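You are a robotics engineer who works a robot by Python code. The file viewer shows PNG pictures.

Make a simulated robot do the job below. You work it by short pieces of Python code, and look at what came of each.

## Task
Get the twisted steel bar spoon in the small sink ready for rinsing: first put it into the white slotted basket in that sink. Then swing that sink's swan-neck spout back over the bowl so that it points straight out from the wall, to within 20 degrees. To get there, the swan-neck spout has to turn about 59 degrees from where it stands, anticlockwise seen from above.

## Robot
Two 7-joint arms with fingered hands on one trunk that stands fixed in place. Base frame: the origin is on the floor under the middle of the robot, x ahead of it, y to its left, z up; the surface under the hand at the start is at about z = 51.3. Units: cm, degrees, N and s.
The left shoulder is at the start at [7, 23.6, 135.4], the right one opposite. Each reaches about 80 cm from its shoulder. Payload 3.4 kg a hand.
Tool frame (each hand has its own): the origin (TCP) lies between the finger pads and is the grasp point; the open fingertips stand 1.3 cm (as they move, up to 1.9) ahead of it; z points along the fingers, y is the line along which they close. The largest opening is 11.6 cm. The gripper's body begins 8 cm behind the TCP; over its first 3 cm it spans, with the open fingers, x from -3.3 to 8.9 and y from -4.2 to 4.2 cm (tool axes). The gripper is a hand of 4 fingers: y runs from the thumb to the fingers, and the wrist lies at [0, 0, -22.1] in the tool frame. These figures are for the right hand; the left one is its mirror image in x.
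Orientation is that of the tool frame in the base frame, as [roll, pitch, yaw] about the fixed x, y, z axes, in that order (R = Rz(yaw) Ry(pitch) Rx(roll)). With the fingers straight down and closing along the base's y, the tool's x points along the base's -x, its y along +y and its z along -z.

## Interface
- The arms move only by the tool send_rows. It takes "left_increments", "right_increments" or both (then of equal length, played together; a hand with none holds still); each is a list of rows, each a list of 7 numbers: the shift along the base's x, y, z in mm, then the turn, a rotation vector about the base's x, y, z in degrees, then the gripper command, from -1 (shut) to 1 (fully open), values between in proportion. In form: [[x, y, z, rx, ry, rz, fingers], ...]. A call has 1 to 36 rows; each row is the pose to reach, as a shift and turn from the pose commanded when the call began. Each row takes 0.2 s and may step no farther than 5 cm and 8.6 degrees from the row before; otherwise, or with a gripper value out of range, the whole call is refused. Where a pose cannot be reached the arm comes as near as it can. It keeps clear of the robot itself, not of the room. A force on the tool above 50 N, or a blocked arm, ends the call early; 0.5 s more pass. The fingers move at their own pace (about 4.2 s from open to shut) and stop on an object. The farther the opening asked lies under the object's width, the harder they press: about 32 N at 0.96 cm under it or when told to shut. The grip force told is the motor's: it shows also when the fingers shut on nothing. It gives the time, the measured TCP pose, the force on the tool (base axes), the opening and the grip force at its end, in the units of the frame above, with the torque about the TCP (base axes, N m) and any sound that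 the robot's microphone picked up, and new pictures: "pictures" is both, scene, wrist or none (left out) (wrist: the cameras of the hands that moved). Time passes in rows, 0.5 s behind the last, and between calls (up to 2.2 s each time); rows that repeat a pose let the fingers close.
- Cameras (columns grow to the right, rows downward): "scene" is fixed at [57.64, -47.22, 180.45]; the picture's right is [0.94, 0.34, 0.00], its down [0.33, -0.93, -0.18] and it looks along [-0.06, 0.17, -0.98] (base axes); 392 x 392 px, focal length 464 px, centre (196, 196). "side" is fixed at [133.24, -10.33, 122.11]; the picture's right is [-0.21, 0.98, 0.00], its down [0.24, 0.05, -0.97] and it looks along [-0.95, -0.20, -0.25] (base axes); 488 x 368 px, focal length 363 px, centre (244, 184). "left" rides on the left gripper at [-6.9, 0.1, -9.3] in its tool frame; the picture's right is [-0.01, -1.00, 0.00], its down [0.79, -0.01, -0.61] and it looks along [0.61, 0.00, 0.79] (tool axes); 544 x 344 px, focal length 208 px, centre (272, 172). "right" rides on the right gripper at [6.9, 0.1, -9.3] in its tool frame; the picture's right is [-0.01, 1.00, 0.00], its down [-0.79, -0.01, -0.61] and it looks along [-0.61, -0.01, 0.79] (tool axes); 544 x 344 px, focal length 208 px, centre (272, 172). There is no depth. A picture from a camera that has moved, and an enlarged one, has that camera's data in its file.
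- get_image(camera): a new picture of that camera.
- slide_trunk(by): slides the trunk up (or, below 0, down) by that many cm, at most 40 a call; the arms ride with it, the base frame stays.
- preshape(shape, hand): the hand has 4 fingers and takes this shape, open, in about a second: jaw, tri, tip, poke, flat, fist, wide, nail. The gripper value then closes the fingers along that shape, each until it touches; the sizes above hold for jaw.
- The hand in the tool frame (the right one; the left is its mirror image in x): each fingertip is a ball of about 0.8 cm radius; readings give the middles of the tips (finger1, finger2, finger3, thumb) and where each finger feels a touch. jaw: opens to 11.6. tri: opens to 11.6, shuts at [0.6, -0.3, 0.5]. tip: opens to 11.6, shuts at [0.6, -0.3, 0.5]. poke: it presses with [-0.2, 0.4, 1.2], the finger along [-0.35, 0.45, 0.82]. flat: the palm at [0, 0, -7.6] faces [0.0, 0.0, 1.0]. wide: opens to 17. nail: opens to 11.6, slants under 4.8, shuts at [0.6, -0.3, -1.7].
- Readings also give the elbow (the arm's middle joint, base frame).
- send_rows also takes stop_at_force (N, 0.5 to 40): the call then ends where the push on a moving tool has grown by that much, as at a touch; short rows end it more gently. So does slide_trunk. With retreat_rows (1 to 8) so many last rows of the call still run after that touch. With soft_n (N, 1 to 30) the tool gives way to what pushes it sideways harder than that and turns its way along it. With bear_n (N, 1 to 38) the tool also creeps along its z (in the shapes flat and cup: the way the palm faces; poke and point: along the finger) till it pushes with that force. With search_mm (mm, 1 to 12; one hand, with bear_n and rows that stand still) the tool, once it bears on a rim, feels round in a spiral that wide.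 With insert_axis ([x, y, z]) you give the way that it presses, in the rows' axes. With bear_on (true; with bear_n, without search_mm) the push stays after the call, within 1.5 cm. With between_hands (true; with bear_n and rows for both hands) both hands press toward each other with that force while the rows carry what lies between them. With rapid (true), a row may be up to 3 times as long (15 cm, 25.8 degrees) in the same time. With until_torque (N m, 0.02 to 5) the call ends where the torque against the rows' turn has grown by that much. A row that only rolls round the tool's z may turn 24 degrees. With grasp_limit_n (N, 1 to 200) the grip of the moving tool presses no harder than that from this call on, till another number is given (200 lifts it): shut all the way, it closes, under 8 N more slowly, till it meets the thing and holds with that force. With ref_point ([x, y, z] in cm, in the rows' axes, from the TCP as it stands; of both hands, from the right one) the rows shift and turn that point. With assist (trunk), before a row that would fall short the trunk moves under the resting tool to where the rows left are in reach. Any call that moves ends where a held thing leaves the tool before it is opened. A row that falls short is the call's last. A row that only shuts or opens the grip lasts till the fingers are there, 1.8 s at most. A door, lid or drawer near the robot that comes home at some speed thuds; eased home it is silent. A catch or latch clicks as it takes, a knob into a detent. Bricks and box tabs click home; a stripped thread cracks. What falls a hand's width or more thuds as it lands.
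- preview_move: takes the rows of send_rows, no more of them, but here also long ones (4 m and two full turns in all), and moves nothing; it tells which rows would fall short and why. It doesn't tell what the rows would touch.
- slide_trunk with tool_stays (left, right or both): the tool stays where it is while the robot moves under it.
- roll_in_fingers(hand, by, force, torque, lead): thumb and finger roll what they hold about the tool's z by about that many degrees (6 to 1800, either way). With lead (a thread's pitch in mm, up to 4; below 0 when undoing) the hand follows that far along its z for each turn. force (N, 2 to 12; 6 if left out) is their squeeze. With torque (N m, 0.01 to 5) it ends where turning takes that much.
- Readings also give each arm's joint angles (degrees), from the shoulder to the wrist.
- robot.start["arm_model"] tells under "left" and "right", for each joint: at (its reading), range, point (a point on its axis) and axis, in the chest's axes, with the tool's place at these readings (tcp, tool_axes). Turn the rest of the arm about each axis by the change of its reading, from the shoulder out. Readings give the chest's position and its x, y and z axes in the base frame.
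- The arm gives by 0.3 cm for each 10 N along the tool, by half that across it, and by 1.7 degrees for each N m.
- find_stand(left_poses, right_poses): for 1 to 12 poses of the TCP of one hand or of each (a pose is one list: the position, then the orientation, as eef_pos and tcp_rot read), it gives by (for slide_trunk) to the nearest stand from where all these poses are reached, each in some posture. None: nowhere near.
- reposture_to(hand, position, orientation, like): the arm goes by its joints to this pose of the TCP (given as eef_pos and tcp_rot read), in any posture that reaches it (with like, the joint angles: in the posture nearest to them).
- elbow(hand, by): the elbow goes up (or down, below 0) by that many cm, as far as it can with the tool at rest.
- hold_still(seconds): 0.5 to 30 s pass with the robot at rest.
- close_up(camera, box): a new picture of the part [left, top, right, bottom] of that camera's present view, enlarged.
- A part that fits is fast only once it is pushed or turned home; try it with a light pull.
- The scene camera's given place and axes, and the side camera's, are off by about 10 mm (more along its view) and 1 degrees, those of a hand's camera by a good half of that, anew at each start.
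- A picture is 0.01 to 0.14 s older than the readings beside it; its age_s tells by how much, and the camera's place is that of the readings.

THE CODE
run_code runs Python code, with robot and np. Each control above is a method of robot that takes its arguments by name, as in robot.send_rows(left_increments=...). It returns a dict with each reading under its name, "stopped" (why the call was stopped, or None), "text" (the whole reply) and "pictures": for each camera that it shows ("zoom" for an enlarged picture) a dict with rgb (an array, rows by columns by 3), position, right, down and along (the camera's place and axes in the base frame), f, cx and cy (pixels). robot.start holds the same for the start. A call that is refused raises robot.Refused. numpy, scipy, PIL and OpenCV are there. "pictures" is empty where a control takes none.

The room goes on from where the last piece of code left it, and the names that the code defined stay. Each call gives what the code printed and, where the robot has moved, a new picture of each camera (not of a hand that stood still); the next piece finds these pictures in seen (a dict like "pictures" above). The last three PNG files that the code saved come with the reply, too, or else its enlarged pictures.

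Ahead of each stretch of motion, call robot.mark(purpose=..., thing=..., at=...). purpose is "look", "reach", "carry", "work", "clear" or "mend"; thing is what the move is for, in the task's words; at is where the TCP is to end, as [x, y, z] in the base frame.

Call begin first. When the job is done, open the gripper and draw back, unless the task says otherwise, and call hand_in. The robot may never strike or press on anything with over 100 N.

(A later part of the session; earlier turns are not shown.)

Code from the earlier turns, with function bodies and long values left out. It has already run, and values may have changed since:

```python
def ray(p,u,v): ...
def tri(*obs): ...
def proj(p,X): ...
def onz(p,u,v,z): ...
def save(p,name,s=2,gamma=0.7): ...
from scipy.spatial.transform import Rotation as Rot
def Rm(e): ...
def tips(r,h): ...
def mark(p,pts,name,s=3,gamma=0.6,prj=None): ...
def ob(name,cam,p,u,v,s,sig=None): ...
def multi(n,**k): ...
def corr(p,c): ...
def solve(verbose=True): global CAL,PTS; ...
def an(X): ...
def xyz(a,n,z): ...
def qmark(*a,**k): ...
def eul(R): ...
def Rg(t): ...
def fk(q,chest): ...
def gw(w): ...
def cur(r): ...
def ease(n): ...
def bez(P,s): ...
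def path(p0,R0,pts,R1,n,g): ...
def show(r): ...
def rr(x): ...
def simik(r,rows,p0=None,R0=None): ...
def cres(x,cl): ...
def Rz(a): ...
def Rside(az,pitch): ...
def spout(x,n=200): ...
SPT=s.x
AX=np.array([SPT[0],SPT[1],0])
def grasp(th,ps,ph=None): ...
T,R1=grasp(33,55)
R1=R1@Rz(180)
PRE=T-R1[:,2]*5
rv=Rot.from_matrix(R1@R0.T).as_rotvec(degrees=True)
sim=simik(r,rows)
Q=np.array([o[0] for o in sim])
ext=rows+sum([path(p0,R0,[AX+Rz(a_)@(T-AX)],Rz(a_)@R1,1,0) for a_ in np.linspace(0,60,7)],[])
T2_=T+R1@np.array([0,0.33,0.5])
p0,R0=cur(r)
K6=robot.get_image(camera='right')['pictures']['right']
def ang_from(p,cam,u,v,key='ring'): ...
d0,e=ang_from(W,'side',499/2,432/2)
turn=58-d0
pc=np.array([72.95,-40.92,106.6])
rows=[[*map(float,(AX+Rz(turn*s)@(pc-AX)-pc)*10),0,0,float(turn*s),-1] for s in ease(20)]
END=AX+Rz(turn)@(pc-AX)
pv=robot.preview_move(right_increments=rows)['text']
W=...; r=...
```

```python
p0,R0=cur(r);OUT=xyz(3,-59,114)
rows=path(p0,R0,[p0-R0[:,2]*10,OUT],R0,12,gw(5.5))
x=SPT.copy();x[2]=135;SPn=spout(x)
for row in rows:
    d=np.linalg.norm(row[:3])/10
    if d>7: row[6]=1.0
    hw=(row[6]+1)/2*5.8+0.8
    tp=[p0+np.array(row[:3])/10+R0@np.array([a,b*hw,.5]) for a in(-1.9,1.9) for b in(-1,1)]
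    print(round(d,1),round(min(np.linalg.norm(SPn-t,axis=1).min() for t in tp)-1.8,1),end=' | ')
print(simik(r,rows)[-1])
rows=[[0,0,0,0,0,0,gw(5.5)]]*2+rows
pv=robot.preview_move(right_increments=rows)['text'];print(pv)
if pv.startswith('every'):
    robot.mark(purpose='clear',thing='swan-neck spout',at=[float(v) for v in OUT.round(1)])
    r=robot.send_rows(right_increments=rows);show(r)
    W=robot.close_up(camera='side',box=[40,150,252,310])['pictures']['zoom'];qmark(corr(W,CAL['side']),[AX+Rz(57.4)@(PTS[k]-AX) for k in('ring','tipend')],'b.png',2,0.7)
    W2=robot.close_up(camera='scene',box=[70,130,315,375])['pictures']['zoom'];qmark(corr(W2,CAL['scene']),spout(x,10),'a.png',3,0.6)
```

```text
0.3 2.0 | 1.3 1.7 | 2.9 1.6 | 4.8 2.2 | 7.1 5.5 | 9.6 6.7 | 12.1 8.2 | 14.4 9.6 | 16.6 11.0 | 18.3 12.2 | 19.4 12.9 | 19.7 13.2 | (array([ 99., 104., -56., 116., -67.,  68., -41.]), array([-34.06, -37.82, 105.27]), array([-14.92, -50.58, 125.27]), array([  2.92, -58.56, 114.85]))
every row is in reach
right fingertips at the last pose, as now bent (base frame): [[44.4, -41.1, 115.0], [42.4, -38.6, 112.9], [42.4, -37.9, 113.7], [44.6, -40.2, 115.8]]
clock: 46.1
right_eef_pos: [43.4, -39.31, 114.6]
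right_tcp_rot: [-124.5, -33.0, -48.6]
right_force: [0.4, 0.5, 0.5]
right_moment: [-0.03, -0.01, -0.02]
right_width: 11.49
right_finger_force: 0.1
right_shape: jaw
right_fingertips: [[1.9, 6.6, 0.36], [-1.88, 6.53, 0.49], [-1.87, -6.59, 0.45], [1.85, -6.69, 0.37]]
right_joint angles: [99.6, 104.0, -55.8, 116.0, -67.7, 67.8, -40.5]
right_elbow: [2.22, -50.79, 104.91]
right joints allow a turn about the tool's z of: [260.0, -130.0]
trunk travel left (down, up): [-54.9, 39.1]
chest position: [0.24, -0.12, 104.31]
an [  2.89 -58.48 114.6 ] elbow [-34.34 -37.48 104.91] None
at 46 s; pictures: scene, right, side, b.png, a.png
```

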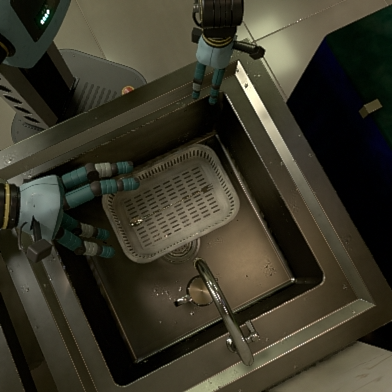

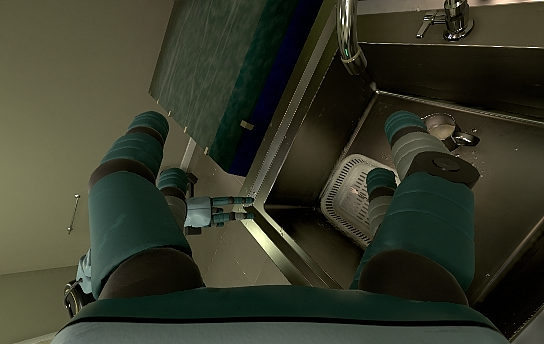

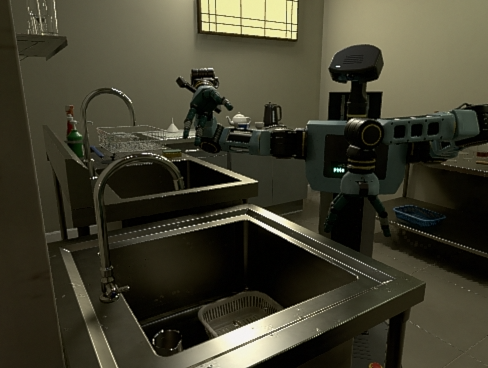

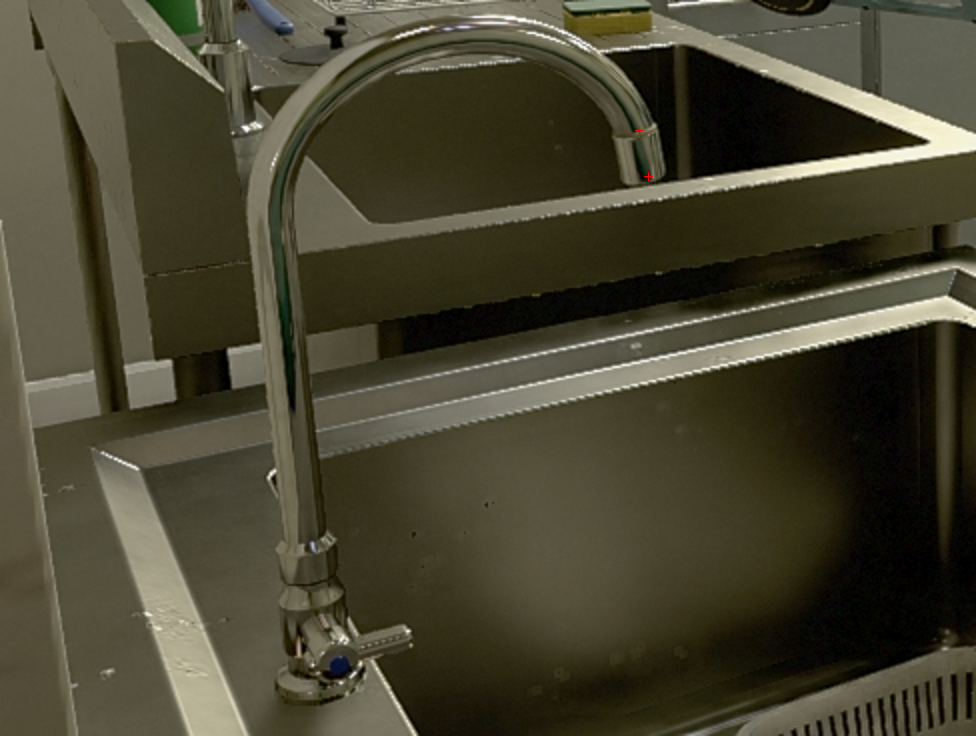

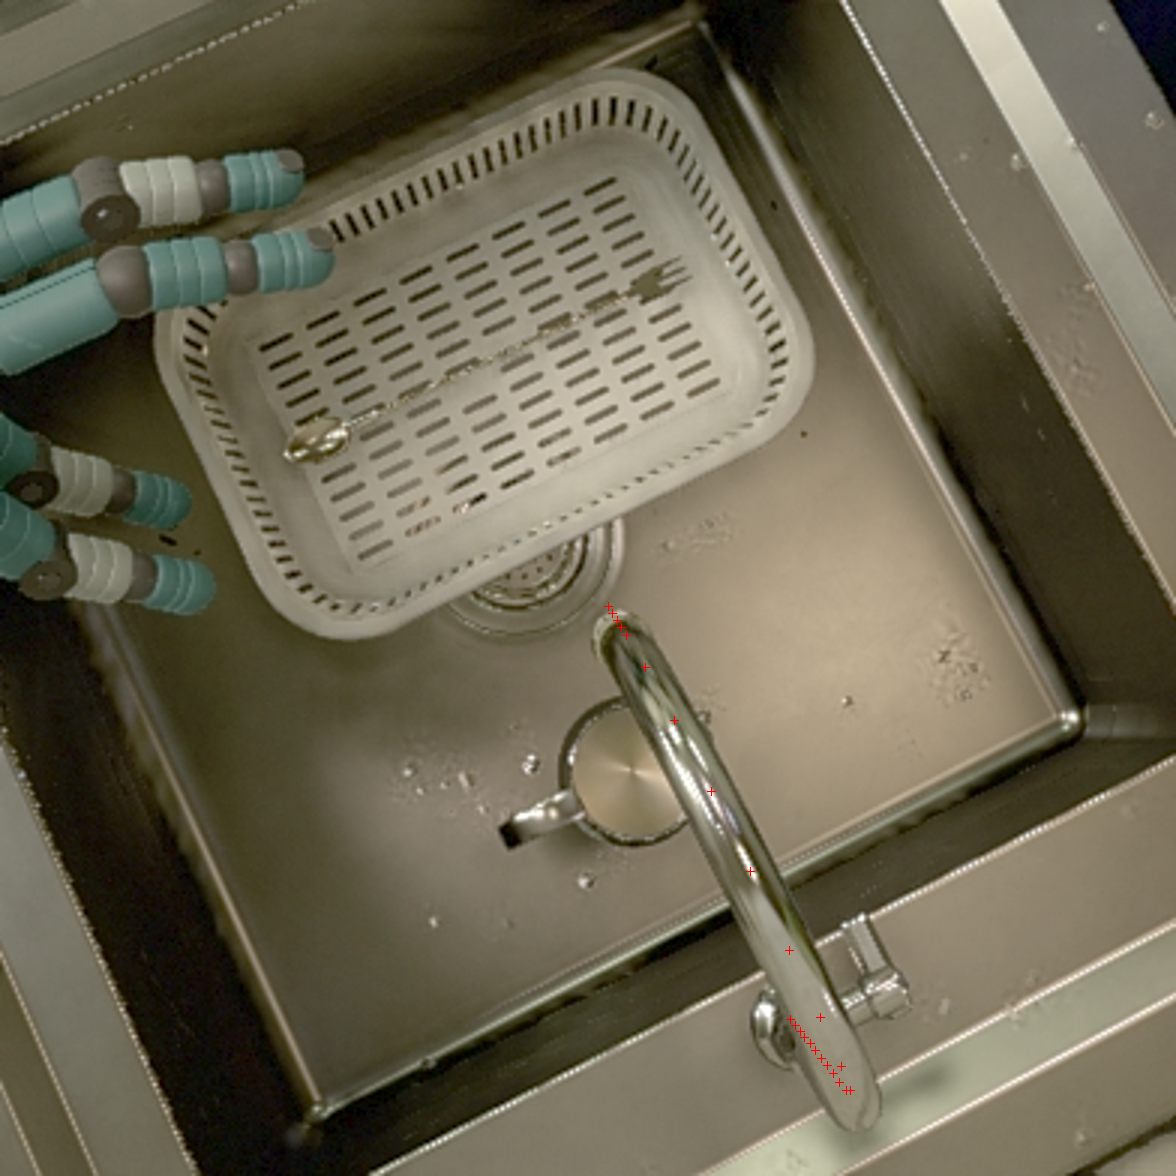

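Request:
hand_in()

```text
Handed in.
```

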